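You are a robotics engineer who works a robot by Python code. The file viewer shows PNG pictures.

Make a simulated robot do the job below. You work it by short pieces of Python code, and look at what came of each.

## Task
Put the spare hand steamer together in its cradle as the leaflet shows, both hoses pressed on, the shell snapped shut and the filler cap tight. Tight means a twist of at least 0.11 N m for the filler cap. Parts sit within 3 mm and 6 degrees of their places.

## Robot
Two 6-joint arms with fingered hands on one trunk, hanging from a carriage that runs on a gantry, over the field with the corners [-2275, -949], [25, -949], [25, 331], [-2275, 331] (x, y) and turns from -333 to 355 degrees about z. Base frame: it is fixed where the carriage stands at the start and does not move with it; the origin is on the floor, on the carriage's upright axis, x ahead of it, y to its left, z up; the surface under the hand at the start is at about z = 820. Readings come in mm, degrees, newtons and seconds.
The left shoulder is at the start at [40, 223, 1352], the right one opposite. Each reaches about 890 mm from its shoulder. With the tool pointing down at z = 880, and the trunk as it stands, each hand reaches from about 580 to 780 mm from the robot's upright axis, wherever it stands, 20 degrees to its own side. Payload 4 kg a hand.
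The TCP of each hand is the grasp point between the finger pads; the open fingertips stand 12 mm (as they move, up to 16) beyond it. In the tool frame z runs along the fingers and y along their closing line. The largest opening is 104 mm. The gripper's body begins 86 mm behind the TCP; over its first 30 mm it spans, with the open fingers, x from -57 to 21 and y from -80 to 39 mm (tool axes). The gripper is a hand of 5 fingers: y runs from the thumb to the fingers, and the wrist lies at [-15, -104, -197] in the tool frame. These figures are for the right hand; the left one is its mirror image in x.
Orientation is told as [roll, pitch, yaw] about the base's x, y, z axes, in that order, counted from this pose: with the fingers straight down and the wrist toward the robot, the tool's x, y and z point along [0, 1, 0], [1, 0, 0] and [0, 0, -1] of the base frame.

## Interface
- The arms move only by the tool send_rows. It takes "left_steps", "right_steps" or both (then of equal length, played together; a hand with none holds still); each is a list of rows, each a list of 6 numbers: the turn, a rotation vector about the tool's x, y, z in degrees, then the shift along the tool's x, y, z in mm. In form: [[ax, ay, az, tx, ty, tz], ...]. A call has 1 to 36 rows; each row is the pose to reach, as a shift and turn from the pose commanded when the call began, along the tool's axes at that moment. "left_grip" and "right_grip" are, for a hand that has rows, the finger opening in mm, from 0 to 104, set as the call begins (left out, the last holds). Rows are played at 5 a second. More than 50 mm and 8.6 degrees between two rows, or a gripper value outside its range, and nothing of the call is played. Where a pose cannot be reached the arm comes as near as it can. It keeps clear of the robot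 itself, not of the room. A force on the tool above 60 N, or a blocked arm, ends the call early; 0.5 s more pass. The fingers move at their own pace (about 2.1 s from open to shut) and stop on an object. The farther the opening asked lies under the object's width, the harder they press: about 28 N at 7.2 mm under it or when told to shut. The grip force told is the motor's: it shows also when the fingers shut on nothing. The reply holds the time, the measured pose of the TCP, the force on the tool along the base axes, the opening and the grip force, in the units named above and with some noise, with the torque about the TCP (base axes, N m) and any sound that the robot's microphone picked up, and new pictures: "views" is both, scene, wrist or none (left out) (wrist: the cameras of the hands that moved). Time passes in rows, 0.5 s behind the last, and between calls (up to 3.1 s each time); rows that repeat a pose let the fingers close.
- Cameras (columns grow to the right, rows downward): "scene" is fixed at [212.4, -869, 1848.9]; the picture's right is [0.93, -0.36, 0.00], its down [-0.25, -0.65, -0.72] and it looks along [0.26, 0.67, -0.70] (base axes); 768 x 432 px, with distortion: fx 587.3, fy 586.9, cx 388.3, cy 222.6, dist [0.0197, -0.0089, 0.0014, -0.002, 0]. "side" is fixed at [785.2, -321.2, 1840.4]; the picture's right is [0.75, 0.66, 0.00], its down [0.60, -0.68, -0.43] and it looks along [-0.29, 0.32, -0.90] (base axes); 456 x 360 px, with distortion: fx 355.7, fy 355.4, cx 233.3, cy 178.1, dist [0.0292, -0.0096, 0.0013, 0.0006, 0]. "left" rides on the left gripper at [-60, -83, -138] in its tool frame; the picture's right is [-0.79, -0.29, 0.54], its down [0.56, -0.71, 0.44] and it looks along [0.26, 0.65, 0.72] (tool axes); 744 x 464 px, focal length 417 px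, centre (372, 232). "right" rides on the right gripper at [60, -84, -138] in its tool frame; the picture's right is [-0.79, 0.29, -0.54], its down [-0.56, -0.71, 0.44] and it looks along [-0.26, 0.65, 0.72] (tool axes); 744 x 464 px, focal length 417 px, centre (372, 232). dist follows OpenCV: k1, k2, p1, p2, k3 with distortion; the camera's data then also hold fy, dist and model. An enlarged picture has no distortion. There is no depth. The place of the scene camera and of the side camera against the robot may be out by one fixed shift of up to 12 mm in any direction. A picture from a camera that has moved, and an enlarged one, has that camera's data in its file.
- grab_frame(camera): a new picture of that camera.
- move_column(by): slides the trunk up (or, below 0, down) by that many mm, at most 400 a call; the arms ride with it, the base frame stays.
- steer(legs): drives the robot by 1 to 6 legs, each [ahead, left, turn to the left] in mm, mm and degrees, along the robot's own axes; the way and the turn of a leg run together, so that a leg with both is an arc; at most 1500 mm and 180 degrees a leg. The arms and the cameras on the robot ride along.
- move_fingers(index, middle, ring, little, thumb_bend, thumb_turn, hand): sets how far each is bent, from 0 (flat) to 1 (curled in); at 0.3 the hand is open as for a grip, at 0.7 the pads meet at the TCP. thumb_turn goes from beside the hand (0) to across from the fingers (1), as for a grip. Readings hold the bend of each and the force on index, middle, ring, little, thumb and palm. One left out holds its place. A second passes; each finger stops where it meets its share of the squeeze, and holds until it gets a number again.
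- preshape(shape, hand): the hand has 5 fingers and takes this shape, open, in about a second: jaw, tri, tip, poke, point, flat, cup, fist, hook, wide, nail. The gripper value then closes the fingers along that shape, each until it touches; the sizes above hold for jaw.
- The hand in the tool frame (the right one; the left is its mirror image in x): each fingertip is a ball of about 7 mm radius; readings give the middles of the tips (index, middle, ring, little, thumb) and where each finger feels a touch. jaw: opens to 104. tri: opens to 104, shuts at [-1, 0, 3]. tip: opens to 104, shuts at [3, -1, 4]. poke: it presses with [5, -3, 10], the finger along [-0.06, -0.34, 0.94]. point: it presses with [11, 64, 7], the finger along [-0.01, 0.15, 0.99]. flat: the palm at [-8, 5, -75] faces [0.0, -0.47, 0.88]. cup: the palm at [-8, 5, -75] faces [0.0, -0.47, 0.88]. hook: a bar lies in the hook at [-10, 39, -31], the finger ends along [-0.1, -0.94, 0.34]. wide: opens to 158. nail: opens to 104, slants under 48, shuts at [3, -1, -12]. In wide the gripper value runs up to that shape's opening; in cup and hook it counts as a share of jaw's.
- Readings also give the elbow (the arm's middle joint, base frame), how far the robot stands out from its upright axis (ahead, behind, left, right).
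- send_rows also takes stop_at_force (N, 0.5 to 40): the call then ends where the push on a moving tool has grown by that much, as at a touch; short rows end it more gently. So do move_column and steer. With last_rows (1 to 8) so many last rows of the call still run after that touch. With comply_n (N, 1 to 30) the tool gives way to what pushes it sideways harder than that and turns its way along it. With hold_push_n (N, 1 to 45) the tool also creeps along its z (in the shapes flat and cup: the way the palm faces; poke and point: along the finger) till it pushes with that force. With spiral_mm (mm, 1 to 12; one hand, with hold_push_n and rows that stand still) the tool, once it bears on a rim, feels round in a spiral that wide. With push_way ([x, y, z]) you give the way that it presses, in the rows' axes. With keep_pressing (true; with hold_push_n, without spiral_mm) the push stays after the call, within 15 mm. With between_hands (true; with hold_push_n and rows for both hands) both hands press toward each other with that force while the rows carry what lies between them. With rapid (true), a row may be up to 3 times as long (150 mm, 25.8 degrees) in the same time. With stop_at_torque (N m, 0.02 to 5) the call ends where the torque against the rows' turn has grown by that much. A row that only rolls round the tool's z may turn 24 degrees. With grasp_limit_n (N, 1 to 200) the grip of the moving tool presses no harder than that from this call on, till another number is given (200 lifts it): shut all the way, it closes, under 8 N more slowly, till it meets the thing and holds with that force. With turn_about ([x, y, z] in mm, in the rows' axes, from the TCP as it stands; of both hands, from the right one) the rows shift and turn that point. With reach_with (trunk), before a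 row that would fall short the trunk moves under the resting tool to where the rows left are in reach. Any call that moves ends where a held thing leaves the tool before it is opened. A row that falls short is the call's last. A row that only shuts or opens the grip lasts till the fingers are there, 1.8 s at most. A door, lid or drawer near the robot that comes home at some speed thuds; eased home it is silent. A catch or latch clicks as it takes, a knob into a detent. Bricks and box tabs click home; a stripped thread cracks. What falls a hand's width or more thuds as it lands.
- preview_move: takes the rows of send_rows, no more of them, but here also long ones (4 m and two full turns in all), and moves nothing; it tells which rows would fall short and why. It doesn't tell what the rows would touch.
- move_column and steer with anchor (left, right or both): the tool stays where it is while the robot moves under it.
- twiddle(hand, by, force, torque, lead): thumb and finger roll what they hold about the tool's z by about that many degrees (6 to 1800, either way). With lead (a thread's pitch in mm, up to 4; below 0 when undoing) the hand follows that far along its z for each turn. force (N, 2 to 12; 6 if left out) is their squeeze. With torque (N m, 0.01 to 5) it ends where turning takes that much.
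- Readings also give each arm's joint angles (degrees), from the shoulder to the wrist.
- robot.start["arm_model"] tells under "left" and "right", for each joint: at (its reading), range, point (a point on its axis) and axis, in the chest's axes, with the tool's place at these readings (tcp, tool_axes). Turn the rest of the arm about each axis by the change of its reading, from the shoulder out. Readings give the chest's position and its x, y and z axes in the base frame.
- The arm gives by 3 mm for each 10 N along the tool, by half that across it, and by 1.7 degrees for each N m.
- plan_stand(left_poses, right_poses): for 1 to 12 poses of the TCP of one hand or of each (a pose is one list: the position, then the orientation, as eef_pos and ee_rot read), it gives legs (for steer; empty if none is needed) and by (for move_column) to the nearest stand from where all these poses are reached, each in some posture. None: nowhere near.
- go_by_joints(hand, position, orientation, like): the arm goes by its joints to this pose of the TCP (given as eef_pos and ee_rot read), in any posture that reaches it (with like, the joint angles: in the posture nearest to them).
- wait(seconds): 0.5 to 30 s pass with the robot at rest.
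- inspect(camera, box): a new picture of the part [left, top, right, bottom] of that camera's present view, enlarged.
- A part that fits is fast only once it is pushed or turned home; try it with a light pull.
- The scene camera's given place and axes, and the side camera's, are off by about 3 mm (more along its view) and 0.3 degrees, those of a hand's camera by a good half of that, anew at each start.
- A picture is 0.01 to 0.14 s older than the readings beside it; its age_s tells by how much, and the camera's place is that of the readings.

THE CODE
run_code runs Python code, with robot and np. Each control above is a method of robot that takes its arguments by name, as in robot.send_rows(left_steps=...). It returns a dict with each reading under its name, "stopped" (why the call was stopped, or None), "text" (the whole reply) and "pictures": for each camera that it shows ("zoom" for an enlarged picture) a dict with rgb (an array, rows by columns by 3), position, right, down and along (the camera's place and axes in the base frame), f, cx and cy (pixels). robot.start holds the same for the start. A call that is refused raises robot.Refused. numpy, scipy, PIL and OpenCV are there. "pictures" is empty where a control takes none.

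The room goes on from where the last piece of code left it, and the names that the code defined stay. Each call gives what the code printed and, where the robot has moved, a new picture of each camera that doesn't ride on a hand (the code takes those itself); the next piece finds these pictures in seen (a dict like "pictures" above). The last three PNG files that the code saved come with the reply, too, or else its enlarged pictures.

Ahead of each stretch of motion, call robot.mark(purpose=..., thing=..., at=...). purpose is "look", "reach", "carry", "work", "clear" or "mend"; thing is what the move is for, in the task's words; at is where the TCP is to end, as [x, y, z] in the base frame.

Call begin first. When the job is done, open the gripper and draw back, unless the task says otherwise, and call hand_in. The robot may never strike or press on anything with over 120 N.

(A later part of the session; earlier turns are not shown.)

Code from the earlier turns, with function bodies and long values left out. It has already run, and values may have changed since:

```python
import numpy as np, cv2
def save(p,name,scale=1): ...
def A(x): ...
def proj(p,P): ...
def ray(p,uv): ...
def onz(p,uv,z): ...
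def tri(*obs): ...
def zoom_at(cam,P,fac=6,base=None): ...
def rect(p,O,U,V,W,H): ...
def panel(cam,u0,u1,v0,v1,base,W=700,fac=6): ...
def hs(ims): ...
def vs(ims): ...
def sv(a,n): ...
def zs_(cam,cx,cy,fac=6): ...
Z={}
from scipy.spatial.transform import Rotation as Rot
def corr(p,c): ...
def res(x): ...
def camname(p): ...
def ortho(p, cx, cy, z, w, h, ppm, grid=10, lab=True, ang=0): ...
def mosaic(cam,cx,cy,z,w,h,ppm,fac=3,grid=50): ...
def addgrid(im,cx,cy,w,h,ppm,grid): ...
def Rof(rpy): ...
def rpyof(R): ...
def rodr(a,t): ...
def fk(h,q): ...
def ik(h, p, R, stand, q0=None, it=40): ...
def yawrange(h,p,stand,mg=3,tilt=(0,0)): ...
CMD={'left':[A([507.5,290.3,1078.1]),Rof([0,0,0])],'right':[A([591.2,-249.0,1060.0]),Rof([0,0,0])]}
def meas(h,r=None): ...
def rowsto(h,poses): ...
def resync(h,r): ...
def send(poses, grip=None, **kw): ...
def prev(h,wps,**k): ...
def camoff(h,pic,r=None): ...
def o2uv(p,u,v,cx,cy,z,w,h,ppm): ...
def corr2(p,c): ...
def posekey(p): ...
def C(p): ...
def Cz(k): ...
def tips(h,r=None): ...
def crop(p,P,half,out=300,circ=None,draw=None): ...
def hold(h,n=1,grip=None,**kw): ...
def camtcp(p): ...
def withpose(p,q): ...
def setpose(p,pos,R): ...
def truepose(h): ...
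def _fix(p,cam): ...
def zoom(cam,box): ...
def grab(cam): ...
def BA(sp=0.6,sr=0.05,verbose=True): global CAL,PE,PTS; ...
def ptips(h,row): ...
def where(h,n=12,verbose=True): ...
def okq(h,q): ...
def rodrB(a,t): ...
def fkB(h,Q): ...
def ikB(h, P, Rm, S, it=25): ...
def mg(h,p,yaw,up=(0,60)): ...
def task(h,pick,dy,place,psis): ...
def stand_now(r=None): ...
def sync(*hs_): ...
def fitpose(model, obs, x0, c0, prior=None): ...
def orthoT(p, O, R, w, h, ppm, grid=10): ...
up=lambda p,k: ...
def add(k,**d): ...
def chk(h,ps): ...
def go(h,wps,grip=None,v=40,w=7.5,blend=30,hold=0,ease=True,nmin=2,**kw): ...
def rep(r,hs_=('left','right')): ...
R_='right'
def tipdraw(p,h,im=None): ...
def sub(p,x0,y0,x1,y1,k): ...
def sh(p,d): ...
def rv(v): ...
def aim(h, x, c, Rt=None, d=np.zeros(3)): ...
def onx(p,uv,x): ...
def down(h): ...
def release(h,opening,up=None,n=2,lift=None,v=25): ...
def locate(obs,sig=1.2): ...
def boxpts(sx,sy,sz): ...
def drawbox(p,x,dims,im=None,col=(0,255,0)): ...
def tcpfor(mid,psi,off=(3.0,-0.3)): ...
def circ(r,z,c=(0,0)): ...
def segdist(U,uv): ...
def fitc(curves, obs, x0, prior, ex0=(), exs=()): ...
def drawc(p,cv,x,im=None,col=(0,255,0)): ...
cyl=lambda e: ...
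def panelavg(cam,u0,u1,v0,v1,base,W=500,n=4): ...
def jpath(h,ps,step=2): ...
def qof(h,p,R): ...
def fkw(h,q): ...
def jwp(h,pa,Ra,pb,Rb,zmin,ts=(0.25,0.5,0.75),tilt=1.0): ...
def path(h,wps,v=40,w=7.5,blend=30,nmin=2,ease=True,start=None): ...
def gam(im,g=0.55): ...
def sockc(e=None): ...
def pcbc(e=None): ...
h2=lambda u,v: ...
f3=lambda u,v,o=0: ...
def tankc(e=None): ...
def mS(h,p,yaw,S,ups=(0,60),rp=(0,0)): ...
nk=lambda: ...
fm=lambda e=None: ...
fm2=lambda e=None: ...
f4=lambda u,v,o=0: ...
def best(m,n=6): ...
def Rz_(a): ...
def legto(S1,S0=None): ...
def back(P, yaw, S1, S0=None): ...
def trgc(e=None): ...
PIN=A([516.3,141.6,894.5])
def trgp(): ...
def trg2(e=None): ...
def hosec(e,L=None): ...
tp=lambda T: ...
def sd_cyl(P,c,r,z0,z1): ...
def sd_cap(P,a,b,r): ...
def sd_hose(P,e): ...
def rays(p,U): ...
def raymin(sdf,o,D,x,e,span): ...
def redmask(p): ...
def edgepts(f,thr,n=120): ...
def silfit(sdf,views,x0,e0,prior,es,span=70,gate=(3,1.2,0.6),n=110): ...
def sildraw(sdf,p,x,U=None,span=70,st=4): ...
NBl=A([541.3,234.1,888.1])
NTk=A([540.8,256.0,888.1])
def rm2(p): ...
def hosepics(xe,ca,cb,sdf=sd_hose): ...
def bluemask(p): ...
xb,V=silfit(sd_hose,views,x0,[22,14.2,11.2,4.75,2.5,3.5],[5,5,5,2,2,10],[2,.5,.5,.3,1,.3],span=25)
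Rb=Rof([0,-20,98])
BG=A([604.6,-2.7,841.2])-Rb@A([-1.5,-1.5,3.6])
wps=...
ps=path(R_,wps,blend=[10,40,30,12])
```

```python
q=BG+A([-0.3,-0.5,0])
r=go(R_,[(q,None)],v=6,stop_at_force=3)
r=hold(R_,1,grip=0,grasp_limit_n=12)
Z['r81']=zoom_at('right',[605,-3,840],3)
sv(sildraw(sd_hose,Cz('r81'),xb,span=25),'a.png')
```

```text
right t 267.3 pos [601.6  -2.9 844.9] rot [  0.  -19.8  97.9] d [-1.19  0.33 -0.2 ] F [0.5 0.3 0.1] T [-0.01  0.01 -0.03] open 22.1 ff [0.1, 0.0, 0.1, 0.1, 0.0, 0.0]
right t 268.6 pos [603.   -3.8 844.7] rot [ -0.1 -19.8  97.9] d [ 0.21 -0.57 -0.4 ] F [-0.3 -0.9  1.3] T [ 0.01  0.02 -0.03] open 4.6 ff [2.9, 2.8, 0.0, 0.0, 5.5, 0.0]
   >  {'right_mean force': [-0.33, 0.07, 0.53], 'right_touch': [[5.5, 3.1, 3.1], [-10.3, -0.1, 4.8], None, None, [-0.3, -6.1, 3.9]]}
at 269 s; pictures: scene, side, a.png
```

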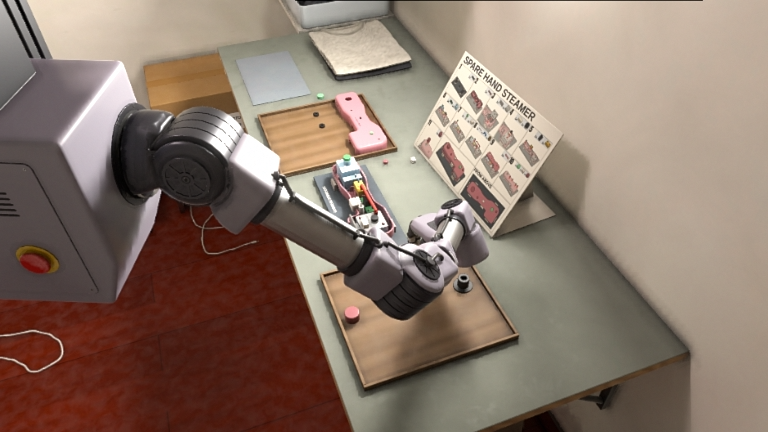

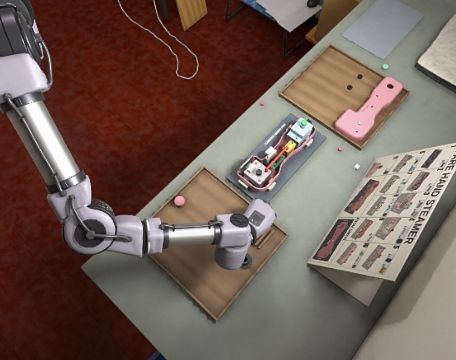

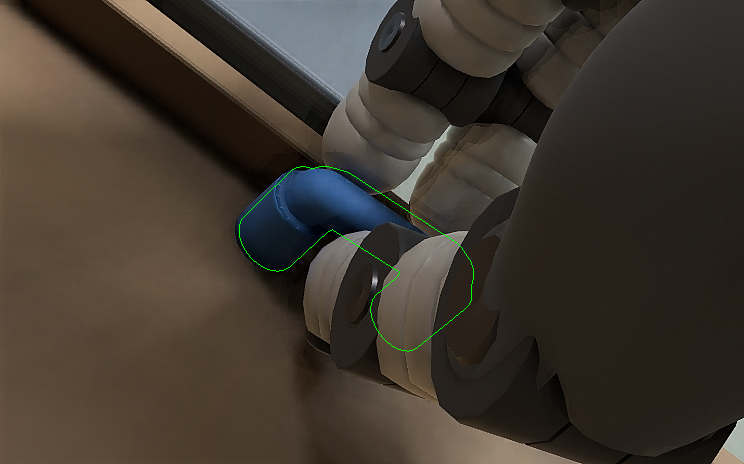

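```python
Z['np_s']=zoom_at('scene',[540,240,888]); Z['np_d']=zoom_at('side',[540,240,888])
s,d=Cz('np_s'),Cz('np_d')
sv(vs([hs([crop(pp_,P,8,300,2.3) for P in(NBl,NTk,PIN)]) for pp_ in(s,d)]),'a.png')
Z['r82']=zoom_at('right',[597,-3,836],6); p=Cz('r82')
xb2,V=silfit(sd_hose,[(p,edgepts(bluemask(p),0.12))],[604.6,-2.7,825.1,0,0,-82],[22.5,14.0,11.3,4.75,2.3,3.5],[1,1,1,8,8,8],[.2,.2,.2,.1,.3,.1],span=25,gate=(1.5,0.7,0.4))
sv(sildraw(sd_hose,p,xb2,V[0][1],span=25),'b.png')
```

```text
sil [604.17  -2.78 825.05   5.9    5.34 -87.46  22.5   14.01  11.24   4.93   1.9    3.51] rms 0.16 [129]
at 269 s; pictures: a.png, b.png
```

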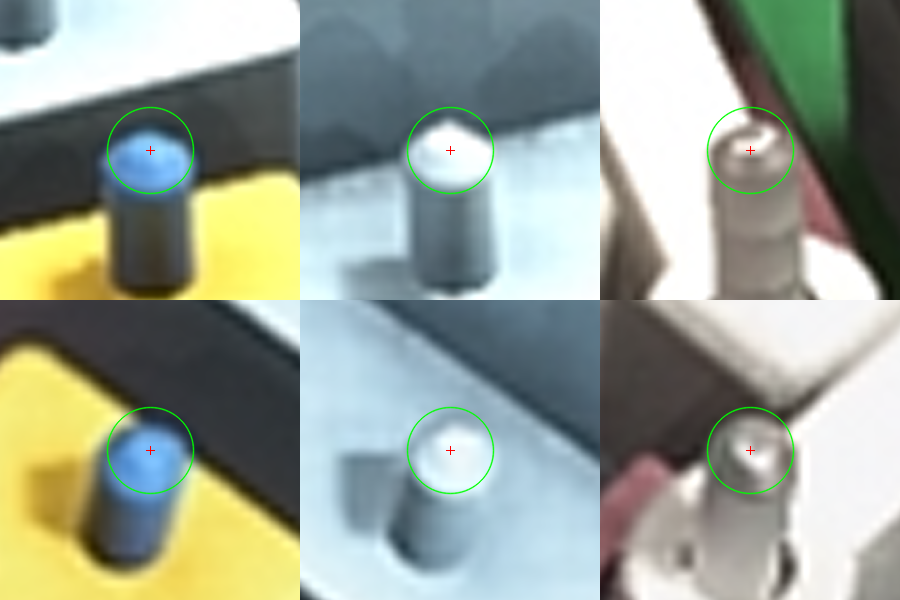

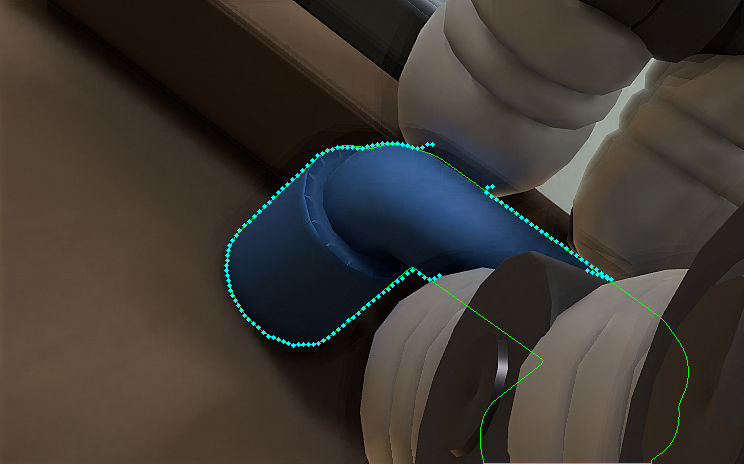

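```python
xb3=A([604.3,-2.9,825.1,1.5,1.5,-85])
Rt=Rz_(181.3)
q,Rq=aim(R_,xb3,[541.05,245.05,893.5],Rt); print(q,rpyof(Rq))
e=rpyof(Rq); p0=CMD[R_][0]
wps=[(p0+A([0,0,32]),None),((600,15,905),(0,-10,88)),((585,60,935),(0,-6,62)),((555,170,938),(e[0],-14,22)),(q+A([0,0,20]),Rq),(q,Rq)]
ps=path(R_,wps,blend=[14,25,40,40,9]); jpath(R_,ps,1); chk(R_,ps)
```

```text
[541.49 246.56 913.49] [  0.15 -18.01   4.27]
1 [603.  -3. 860.] 98 [-10.  52.  75. 116. -42. -82.] 0.0 48
2 [602.   2. 884.] 95 [-15.  56.  85. 108. -35. -67.] 0.1 51
3 [600.  11. 898.] 90 [-17.  55.  93.  86. -31. -42.] 0.0 49
4 [597.  22. 909.] 84 [-17.  52.  98.  65. -33. -20.] 0.0 46
5 [594.  34. 918.] 77 [-16.  48. 101.  49. -37.  -4.] 0.0 43
6 [589.  47. 925.] 70 [-14.  44. 103.  37. -42.   8.] 0.1 41
7 [585.  61. 931.] 63 [-11.  38. 104.  27. -47.  16.] 0.1 40
8 [580.  78. 934.] 56 [ -7.  32. 104.  17. -52.  22.] 0.0 40
9 [575.  95. 936.] 49 [ -4.  25. 102.   7. -56.  27.] 0.0 42
10 [570. 114. 936.] 42 [ -0.  19. 100.  -4. -58.  32.] 0.0 42
11 [565. 133. 937.] 35 [  3.  13.  96. -14. -59.  38.] 0.0 36
12 [560. 153. 937.] 29 [  7.   8.  92. -25. -60.  44.] 0.0 31
13 [555. 175. 937.] 22 [ 11.   3.  85. -35. -60.  53.] 0.1 26
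14 [550. 200. 936.] 15 [ 16.  -1.  77. -45. -62.  62.] 0.1 22
15 [544. 230. 934.] 8 [ 22.  -4.  66. -54. -64.  73.] 0.1 19
16 [542. 246. 926.] 4 [ 26.  -5.  56. -59. -65.  81.] 0.0 18
17 [541. 247. 913.] 4 [ 26.  -5.  54. -60. -64.  84.] 0.0 18
at 269 s; pictures: scene, side
```

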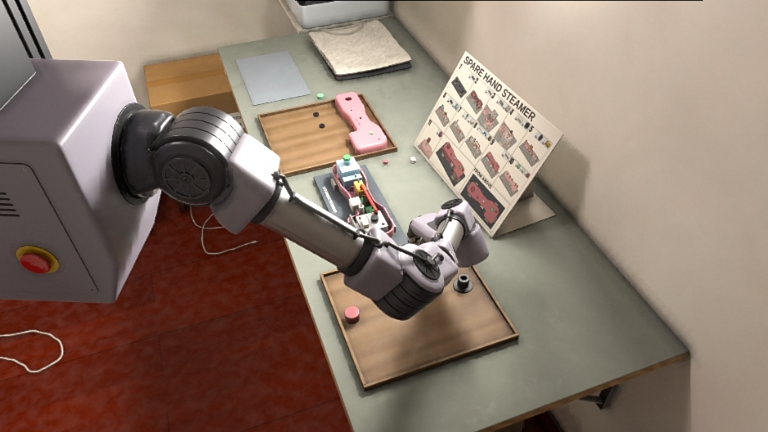

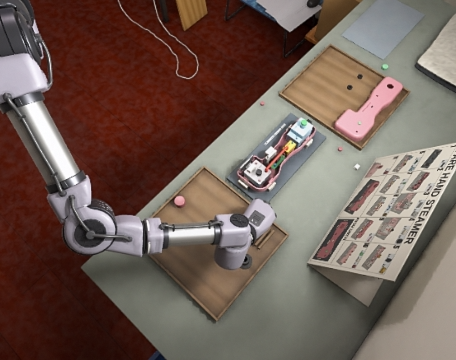

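```python
robot.mark(purpose='carry',thing='blue hose',at=list(q-A([0,0,14])))
r=send({R_:ps})
xe=A([541.05,245.05,893.5,0,0,181.3,22.5,14.0,11.3,4.75,2.3,3.5])
def bpics(xe):
    Z['ha']=zoom_at('right',[541,250,890],4); Z['hs']=zoom_at('scene',xe[:3]+A([0,0,5])); Z['hd']=zoom_at('side',xe[:3]+A([0,0,5]))
    s,d=Cz('hs'),Cz('hd'); u,v=proj(s,xe[:3]+A([0,0,3]))[0]; u2,v2=proj(d,xe[:3]+A([0,0,3]))[0]
    pics=[Cz('ha'),sub(s,u-55,v-55,u+55,v+55,6),sub(d,u2-55,v2-55,u2+55,v2+55,6)]
    ims=[sildraw(sd_hose,p,xe,span=25) for p in pics]; sv(vs([ims[0],hs(ims[1:])]),'a.png'); return pics
pics=bpics(xe)
```

```text
right t 272.5 pos [540.5 247.  912.8] rot [  0.1 -17.9   4.5] d [-0.99  0.44 -0.69] F [-0.2 -0.9  0.9] T [0.02 0.   0.  ] open 4.2 ff [6.3, 4.3, 0.0, 0.0, 10.6, 0.0]
   >  {'right_touch': [[6.7, 2.4, 2.0], [-10.2, 2.0, 3.0], None, None, [-0.1, -5.3, 3.1]]}
at 273 s; pictures: scene, side, a.png
```

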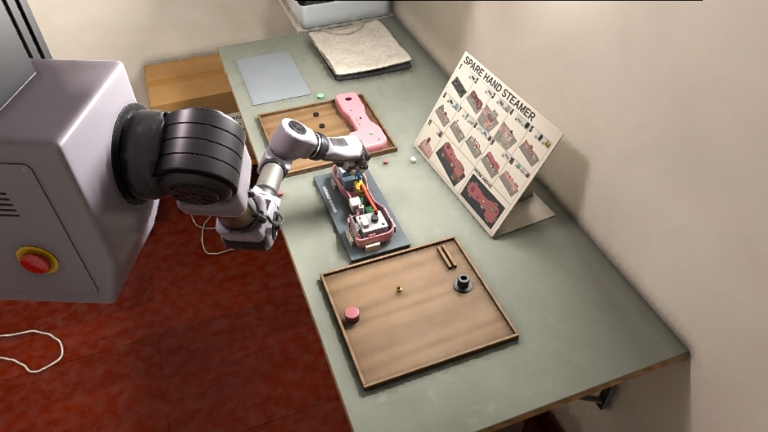

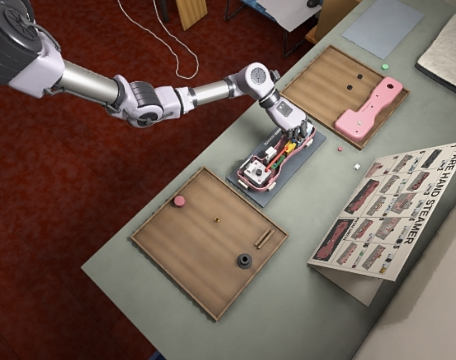

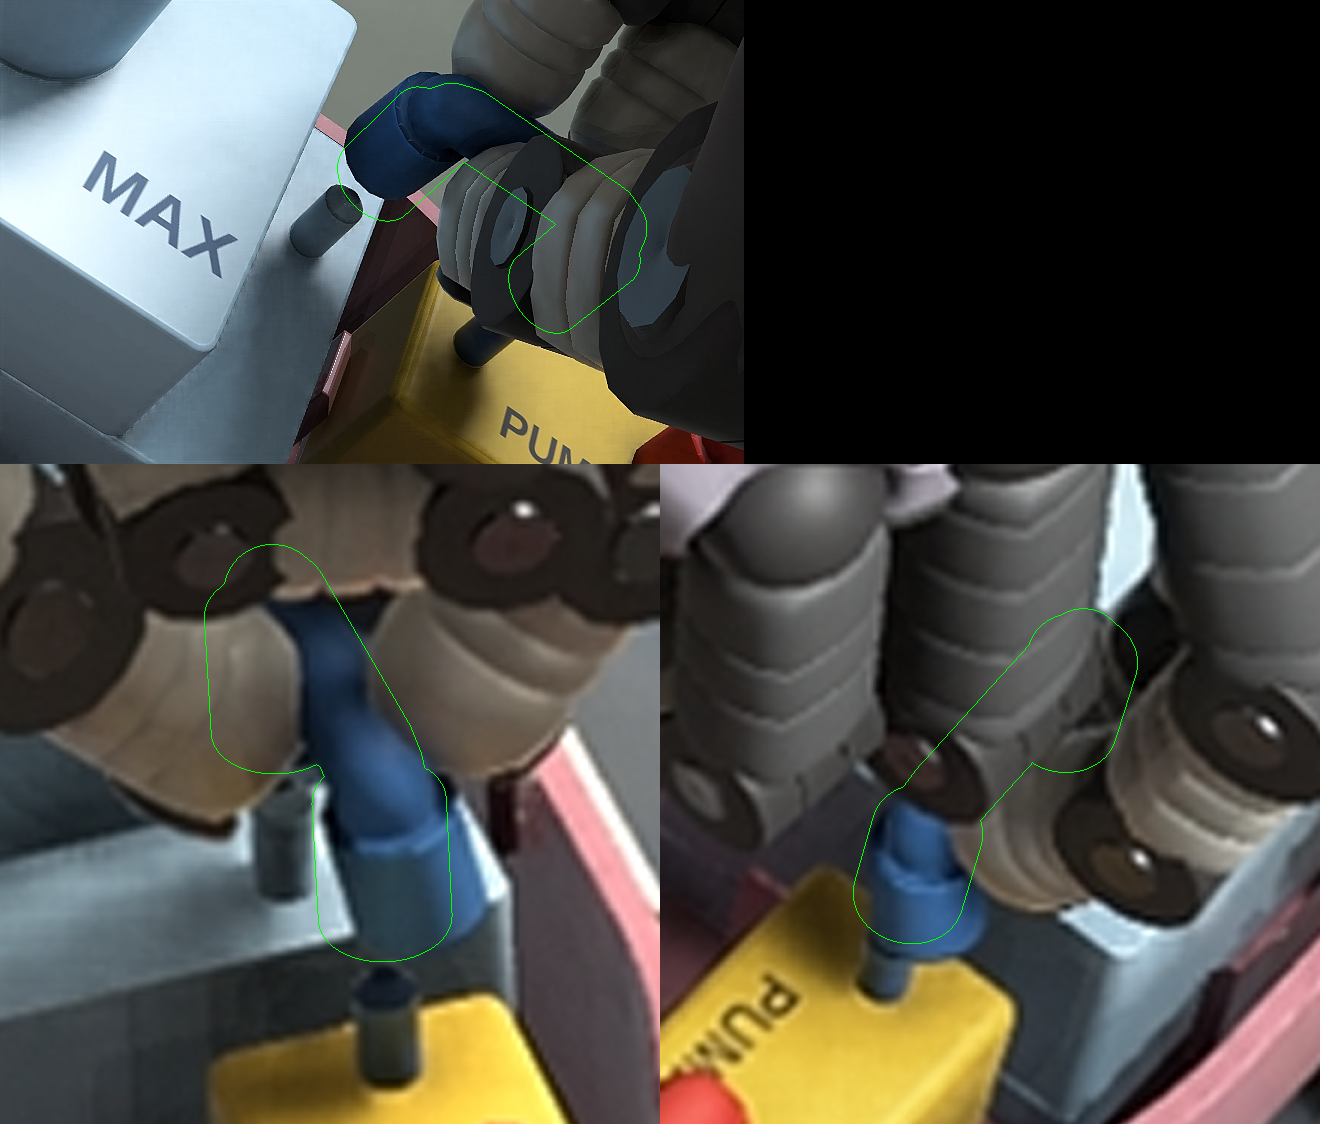

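```python
dh=locate([(pics[0],NTk,(346,201)),(pics[0],NTk-A([0,0,8.6]),(310,237)),(pics[0],NBl-A([0,0,8.6]),(473,346))])
P=[sh(pics[0],dh),pics[1],pics[2]]
views=[(p,edgepts(bluemask(p),t)) for p,t in zip(P,(0.33,0.2,0.22))]
x0=A([542.6,245,893.5,*np.degrees(Rot.from_matrix(rv([0,-10,0])@Rz_(181.3)).as_rotvec())])
xb4,V=silfit(sd_hose,views,x0,[22.6,14.0,11.3,4.8,2.3,3.5],[2,2,2,15,15,10],[.5,.1,.1,.1,.2,.1],span=25,gate=(1.6,0.9,0.5))
ims=[sildraw(sd_hose,p,xb4,U,span=25) for p,U,D in V]; sv(vs([ims[0],hs(ims[1:])]),'a.png')
Rh=rv(xb4[3:6]); print([xb4[:3]+Rh@A([0,y,0]) for y in(-xb4[6]/2,xb4[6]/2)],Rh[:,2])
```

```text
hand off [-0.28 -0.42 -1.16] res [0.6, -0.1, -0.1, 0.4, -0.5, -0.2]
sil [ 544.    244.93  893.49   21.3     0.03 -177.39   22.69   14.     11.3     4.69    2.23    3.22] rms 0.24 [126, 116, 151]
[array([543.74, 256.27, 893.47]), array([544.26, 233.59, 893.52])] [-0.24 -0.    0.97]
at 273 s; pictures: a.png
```

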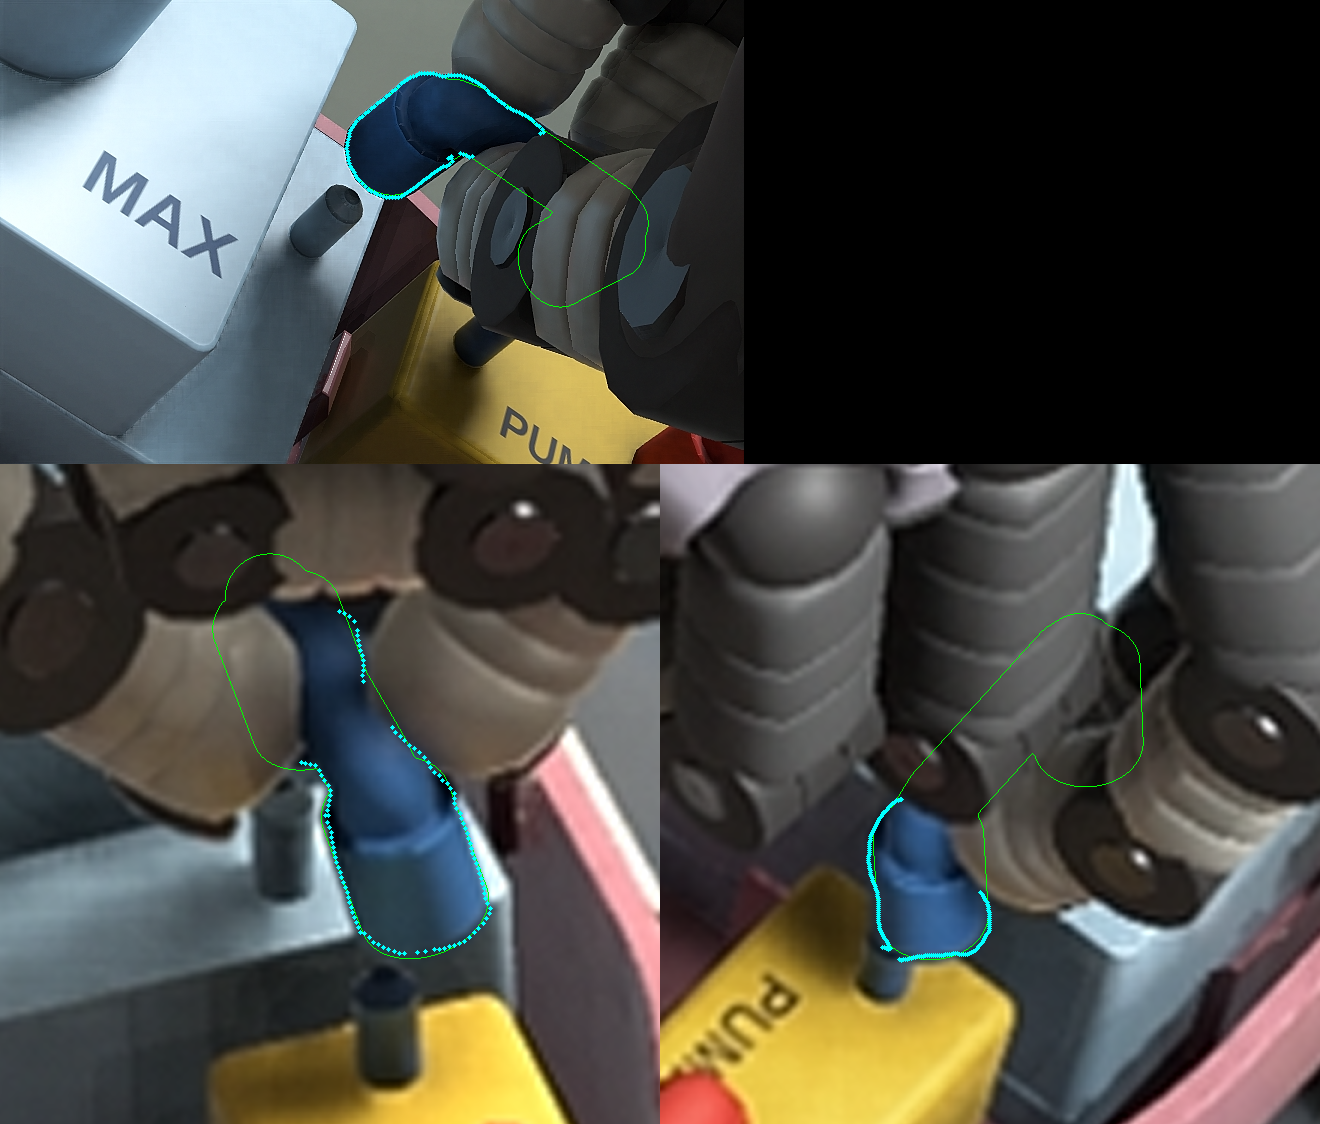

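```python
q,Rq=aim(R_,xb4[:6],[541.05,245.1,891.8],Rz_(181.3),dh); print(q,rpyof(Rq))
r=go(R_,[(q,Rq)],v=4,w=4)
xe[2]=891.8
pics=bpics(xe)
```

```text
[543.08 246.79 911.92] [ 0.98 -4.34  4.06]
right t 274.1 pos [542.7 245.8 911.6] rot [ 1.  -4.2  3.9] d [-0.38 -0.99 -0.32] F [0.7 0.3 0.2] T [-0.01  0.   -0.03] open 4.2 ff [6.3, 4.4, 0.1, 0.0, 10.6, 0.0]
   >  {'right_touch': [[5.7, 3.0, 3.2], [-9.7, 2.2, 3.3], None, None, [0.4, -5.1, 3.6]]}
at 274 s; pictures: scene, side, a.png
```

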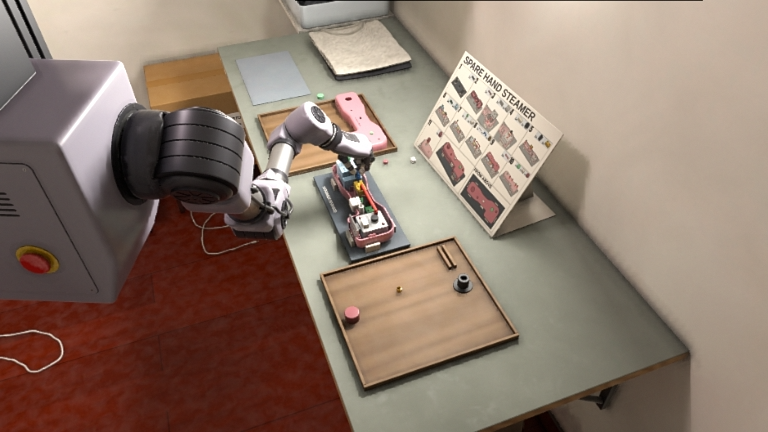

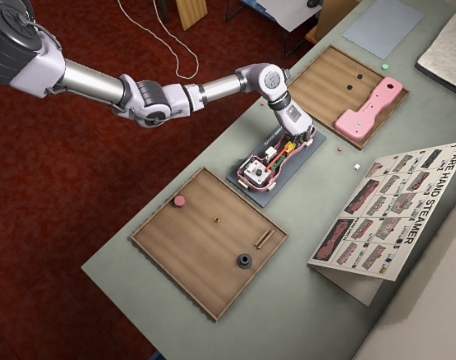

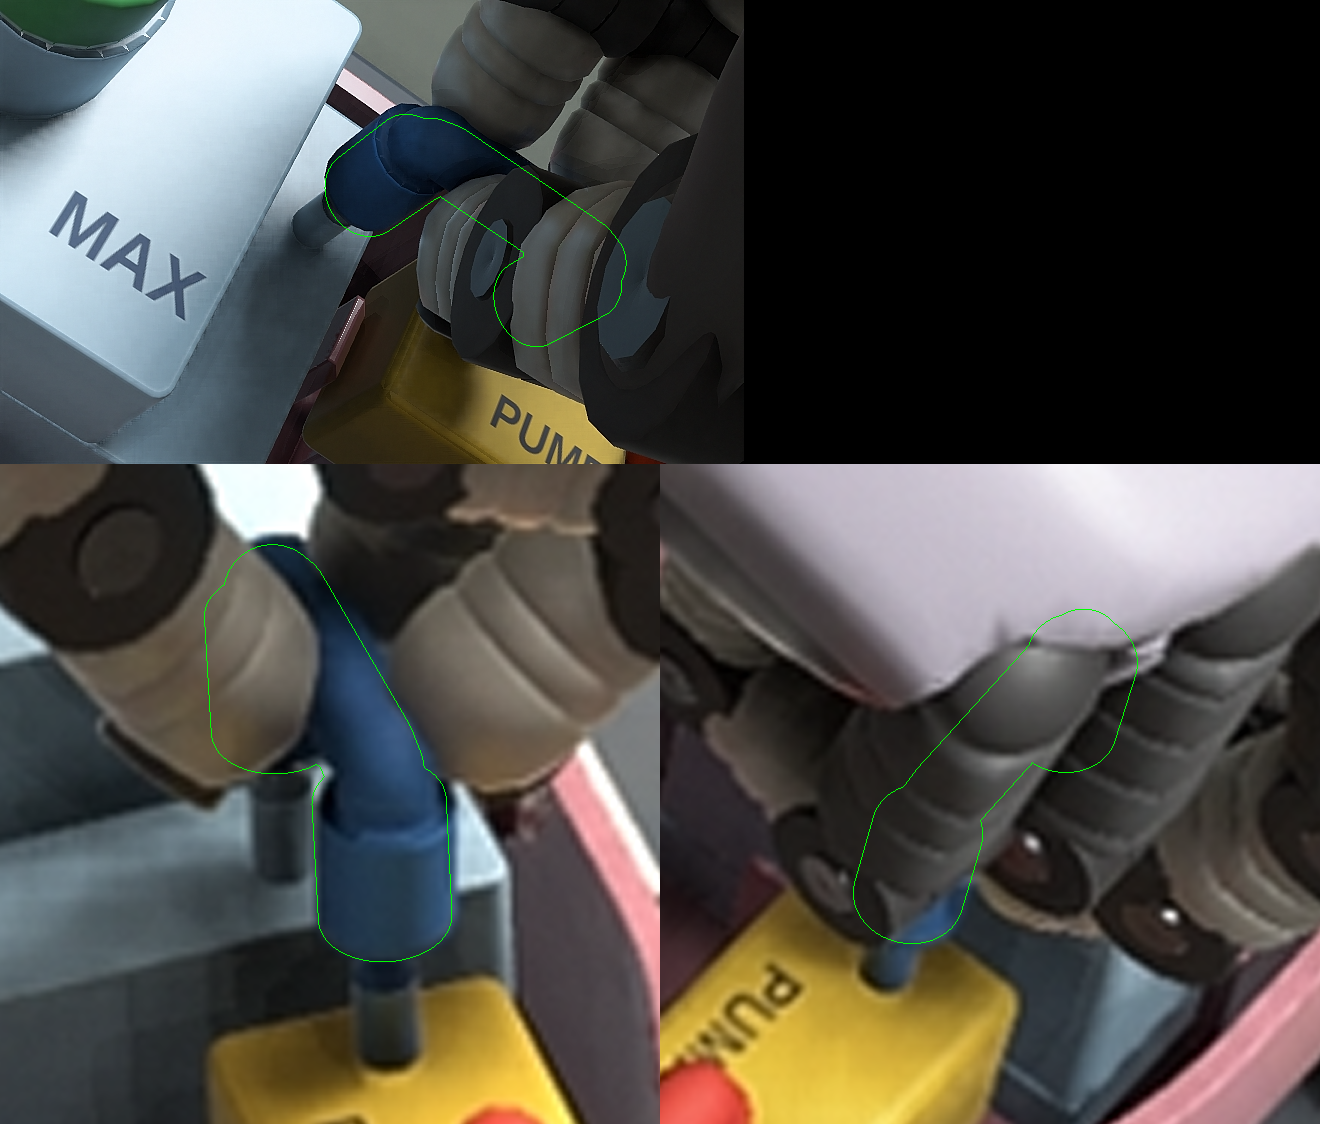

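```python
q,Rq=CMD[R_]
ps=[(q-A([0,0,z]),Rq) for z in[1.5,3,4.5,6,7.5,9,10.5,12,13.5]]
chk(R_,ps); r=send({R_:ps},stop_at_force=4)
print(CMD[R_][0]); xe[2]=879.5
pics=bpics(xe)
```

```text
right t 276.6 pos [543.  247.4 898. ] rot [ 1.  -4.1  4.1] d [-0.08  0.61 -0.42] F [0.7 0.5 1.6] T [-0.02  0.    0.  ] open 3.7 ff [5.8, 4.7, 0.0, 0.1, 10.6, 0.0]
   >  {'right_touch': [[5.8, 2.1, 3.1], [-10.7, 1.8, 2.8], None, None, [-1.9, -4.9, 2.8]]}
[543.08 246.79 898.42]
at 277 s; pictures: scene, side, a.png
```

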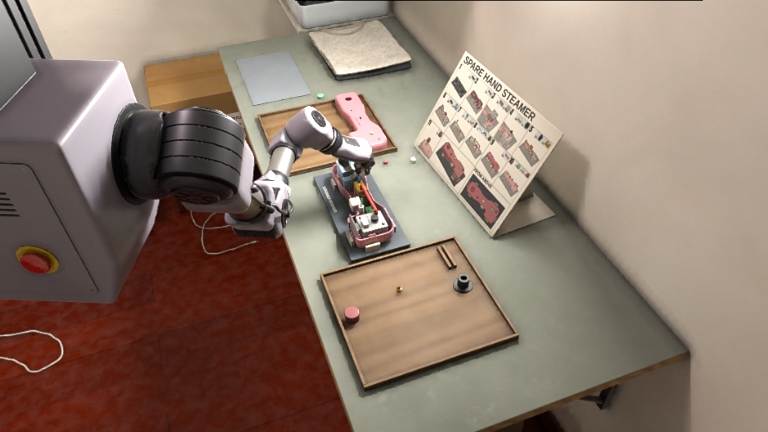

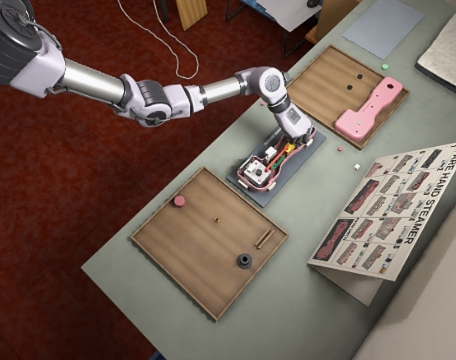

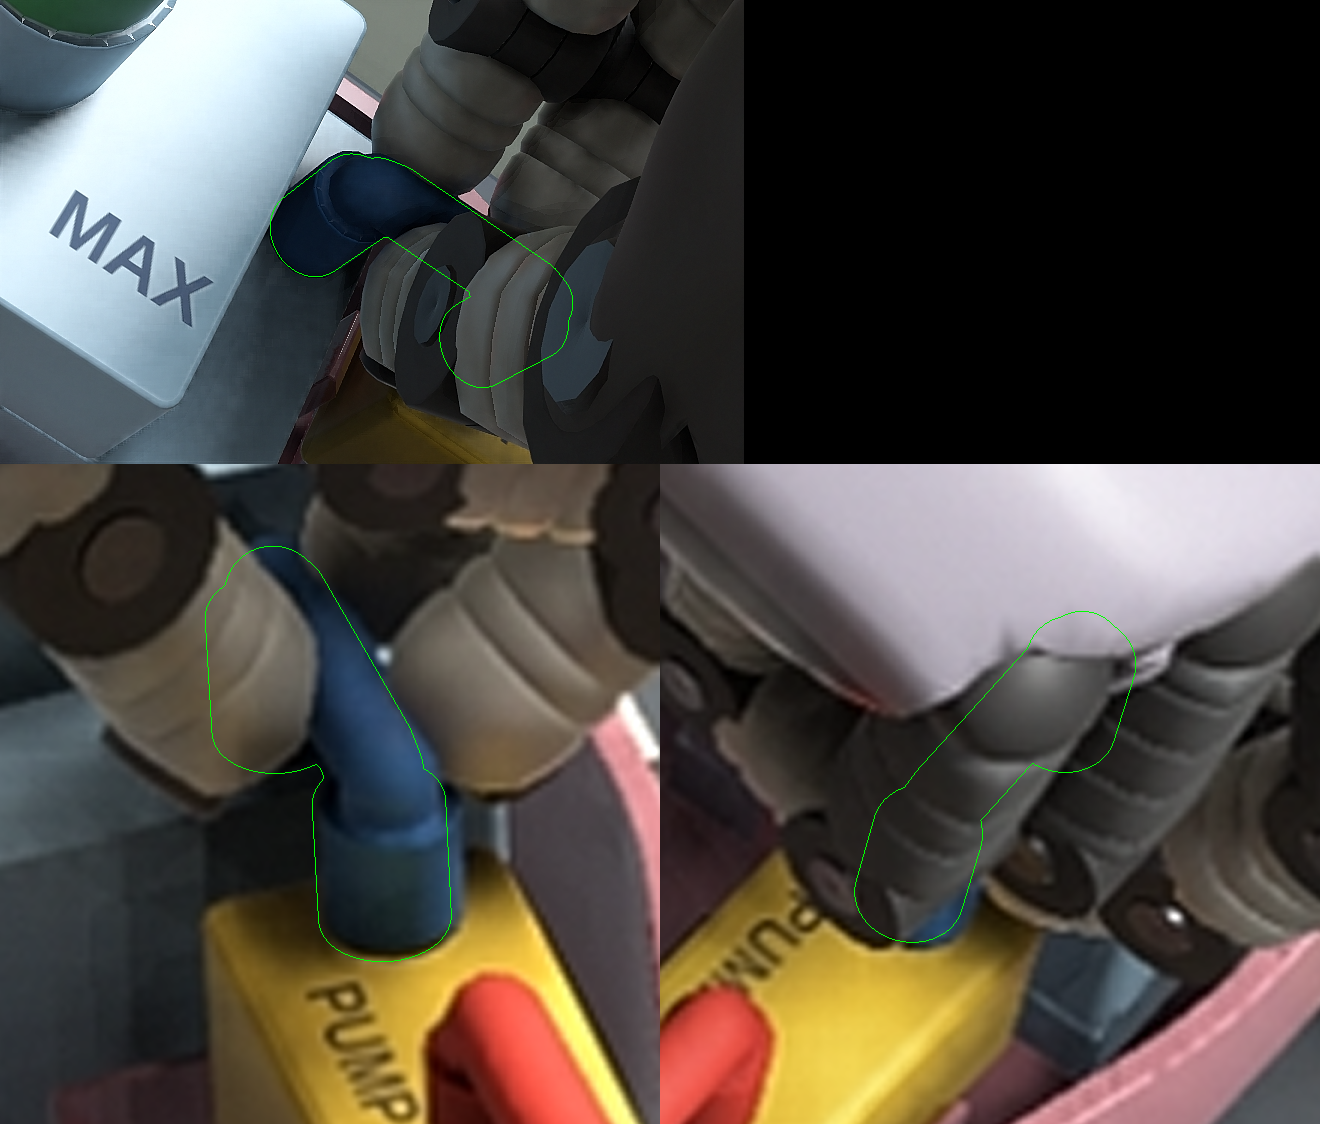

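```python
robot.mark(purpose='work',thing='blue hose',at=[543,247,897])
r=hold(R_,7,grip=0,grasp_limit_n=22,hold_push_n=15,push_way=down(R_))
pics=bpics(xe)
sv(sub(Z['lf8'],330,180,460,300,6)['rgb'],'b.png')
sv(hs([sub(Z['lf9'],90,0,250,130,5)['rgb'],sub(Z['lf9'],320,230,440,360,5)['rgb']]),'c.png')
```

```text
right t 278.1 pos [543.4 249.5 897.3] rot [ 1.2 -4.4  4. ] d [-0.76 -0.69  4.64] F [-3.9 -4.2 15.3] T [-0.06  0.05 -0.04] open 1.7 ff [10.8, 10.4, 0.1, 0.0, 25.9, 0.0]
   >  {'right_mean force': [-3.95, -3.17, 12.64], 'right_touch': [[6.6, 0.9, 2.1], [-10.1, 1.3, 3.0], None, None, [0.0, -5.9, 3.0]], 'heard': 'snap'}
at 278 s; pictures: scene, side, a.png, b.png, c.png
```

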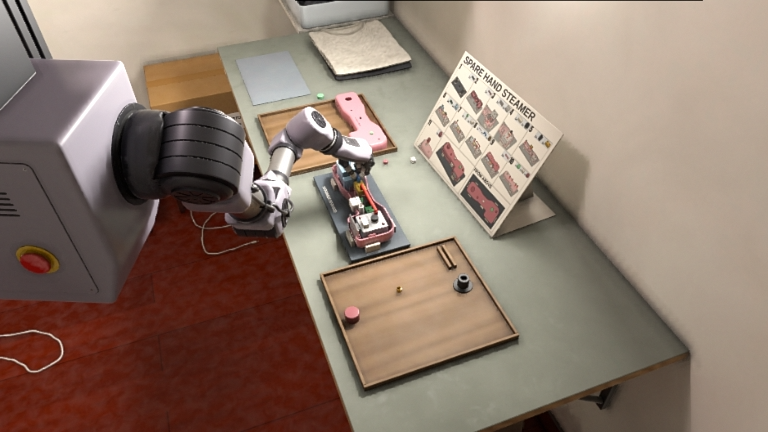

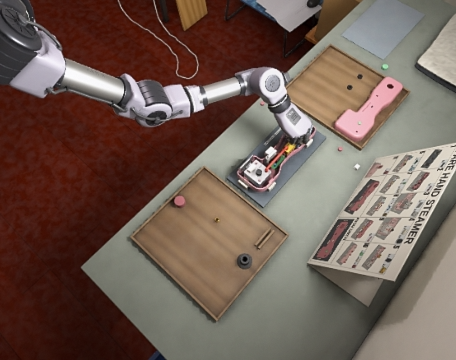

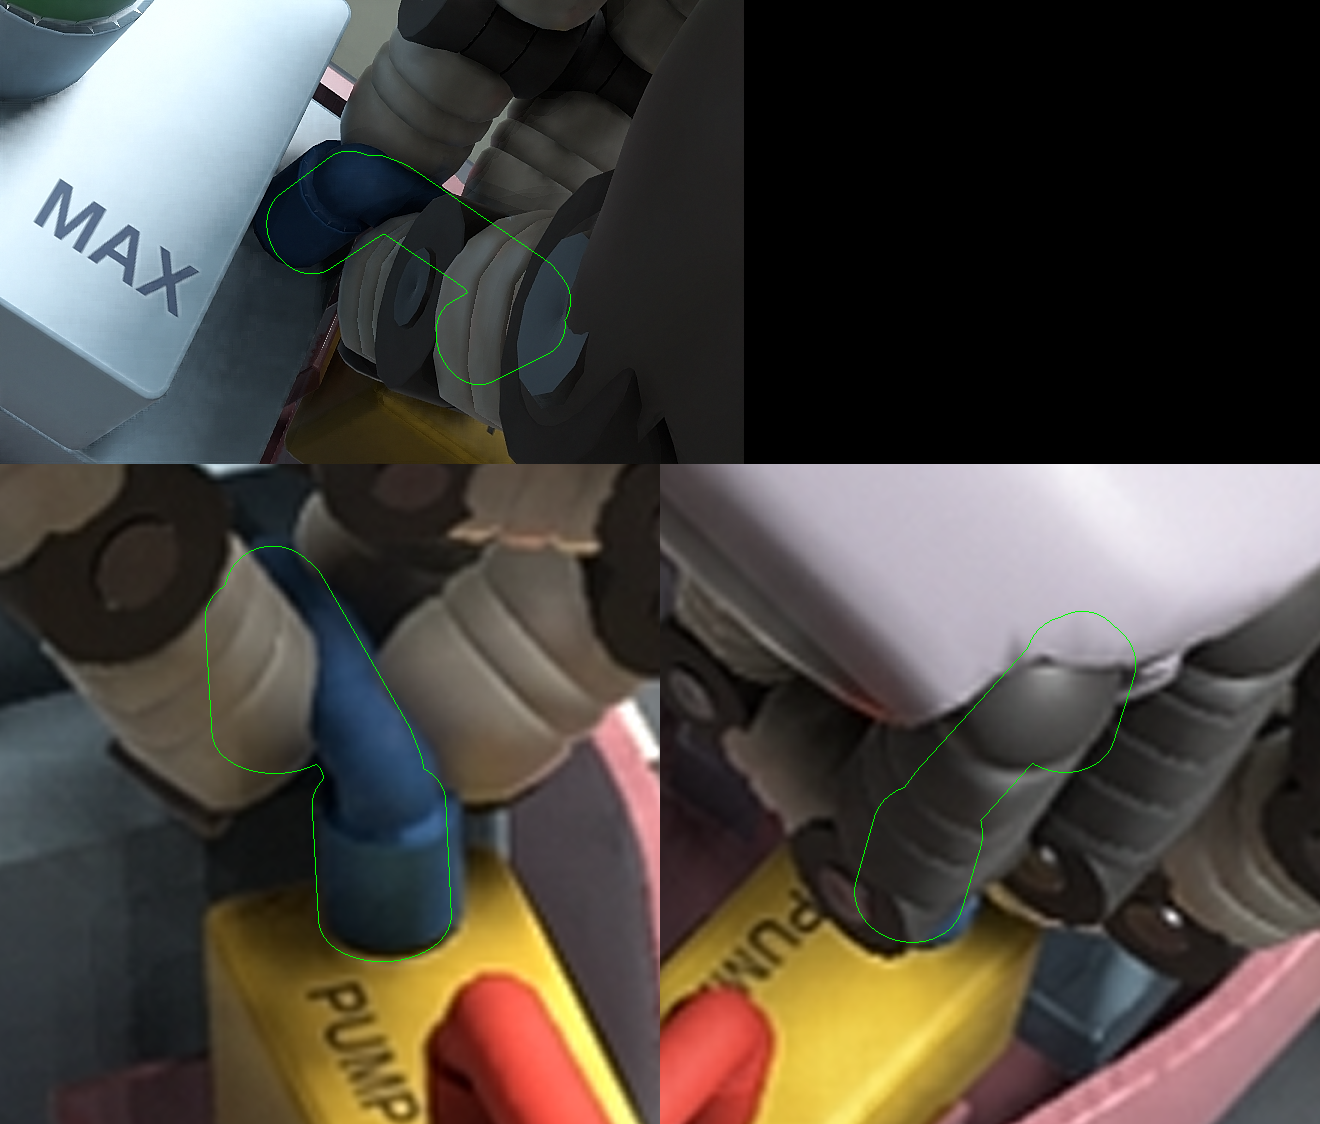

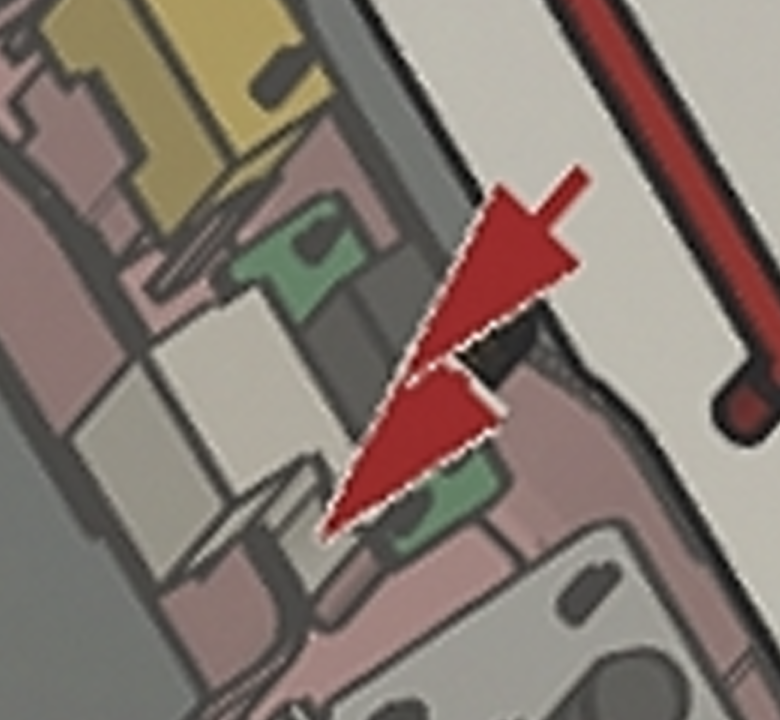

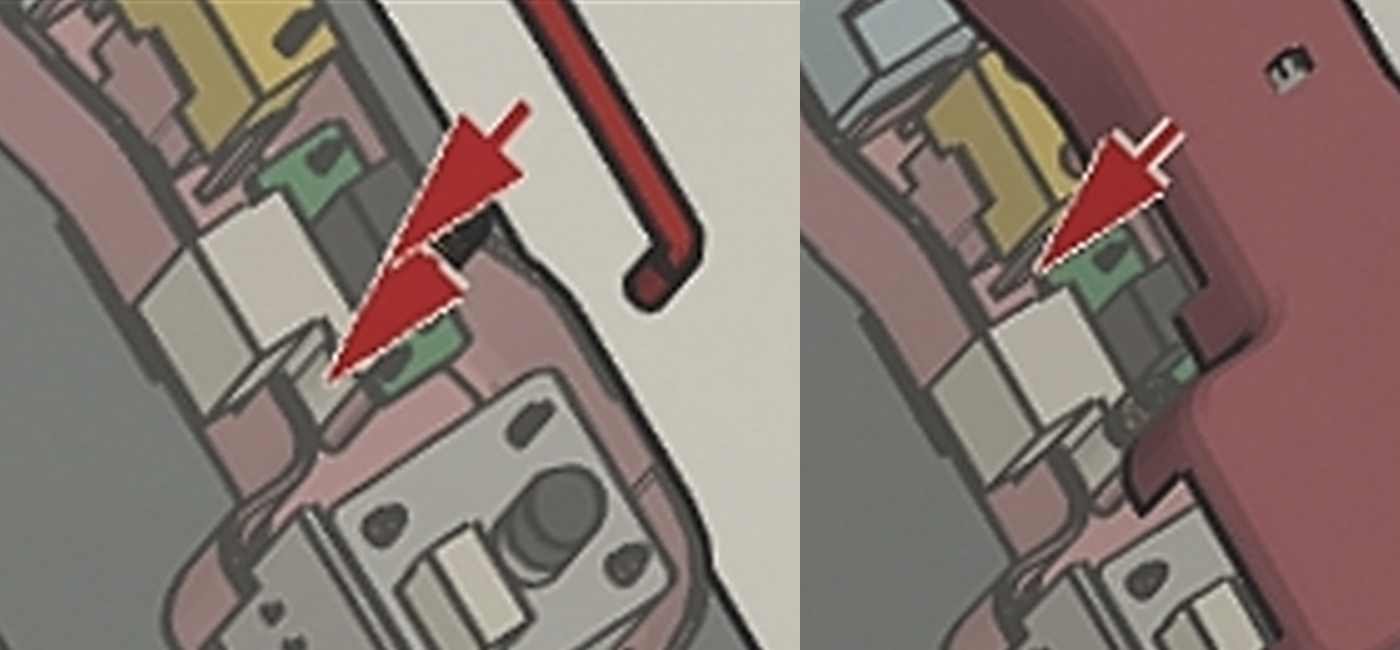

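```python
S=stand_now()
for P,yw in [((524,-95,840),90),((524,-95,840),70),((516,141,897),90),((516,141,897),85),((516,141,930),90)]:
    Q,mm=ikB(R_,A([P]),Rof([0,0,yw])[None],A([S])); print(P,yw,np.round(Q[0]),np.round(mm))
sync(R_)
robot.mark(purpose='clear',thing='blue hose',at=[542,247,925])
r=release(R_,16,lift=[-1,-2,24],v=12); sync(R_)
ps_=tcpfor([523.8,-95.2,0],80,(-1.6,-0.4))
robot.mark(purpose='reach',thing='spring',at=[ps_[0],ps_[1],839])
ps=path(R_,[((535,180,935),(0,-2,15)),((ps_[0],ps_[1]+50,925),(0,0,72)),((ps_[0],ps_[1],885),(0,0,80)),((ps_[0],ps_[1],856),None)],blend=[30,40,14]); jpath(R_,ps); chk(R_,ps)
r=send({R_:ps},24)
def sprc(e=None): return dict(t=circ(5.85,0),i=circ(4.4,0),b=circ(5.85,-11.3))
xs=[523.8,-95.2,836,0,0,0]
Z['r83']=zoom_at('right',[524,-95,842],4); sv(drawc(Cz('r83'),sprc(),xs),'a.png')
Z['d58']=zoom_at('side',[535,200,885]); sv(up(Z['d58'],2),'b.png'); sync(R_)
```

```text
(524, -95, 840) 90 [-37.  54. 104.  62. -26. -22.] [16.]
(524, -95, 840) 70 [-38.  46. 105.  28. -27.  17.] [17.]
(516, 141, 897) 90 [  7.  23.  93.  38. -66. -24.] [46.]
(516, 141, 897) 85 [  6.  22.  94.  33. -65. -19.] [45.]
(516, 141, 930) 90 [  7.  25.  99.  38. -70. -21.] [45.]
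where right [542.72 247.18 890.37] [ 1.   -4.36  4.1 ] was [544.16 250.19 892.66] read [543.4 249.5 897.3] rms 0.28 tips [[5.8, 5.0, 3.0], [-10.2, 5.1, 3.1], [-1.2, -11.0, 2.0]]
right t 279.8 pos [542.3 244.4 921.1] rot [ 1.2 -4.2  4. ] d [ 0.58 -0.78  0.3 ] F [-1.4  0.1  0. ] T [ 0.01 -0.01  0.02] open 17.9 ff [0.1, 0.0, 0.1, 0.1, 0.0, 0.0]
where right [541.91 245.29 920.91] [ 1.07 -4.39  4.01] was [541.72 245.18 920.8 ] read [542.3 244.4 921.1] rms 0.29 tips [[7.0, 15.1, 4.0], [-10.1, 14.9, 4.0], [-0.2, -15.9, 3.0]]
1 [540. 231. 924.] 6 [ 26.  -2.  65. -38. -72.  66.] 0.0 21
3 [534. 168. 934.] 18 [ 14.   3.  87. -26. -74.  49.] 0.1 26
5 [531. 112. 932.] 32 [  3.  11. 101. -11. -72.  37.] 0.0 34
7 [528.  58. 930.] 46 [ -9.  24. 111.   5. -67.  31.] 0.0 33
9 [525.   3. 927.] 60 [-24.  41. 116.  20. -53.  29.] 0.1 28
11 [522. -57. 913.] 74 [-43.  61. 115.  24. -28.  34.] 0.0 23
13 [522. -95. 868.] 80 [-44.  57. 109.  37. -22.  12.] 0.1 22
14 [522. -95. 856.] 80 [-41.  54. 108.  40. -24.   5.] 0.0 25
right t 283.1 pos [522.2 -94.  856.1] rot [ 0.   0.  80.1] d [-0.09  0.53  0.1 ] F [ 0.2  0.2 -0.6] T [ 0.02  0.03 -0.01] open 25.4 ff [0.1, 0.0, 0.0, 0.1, 0.1, 0.1]
where right [522.45 -94.74 856.52] [ 0.03  0.07 80.02] was [522.29 -94.53 856.  ] read [522.2 -94.  856.1] rms 0.28 tips [[7.0, 19.0, 4.2], [-10.1, 18.9, 4.2], [0.1, -19.9, 3.2]]
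at 283 s; pictures: scene, side, a.png, b.png
```

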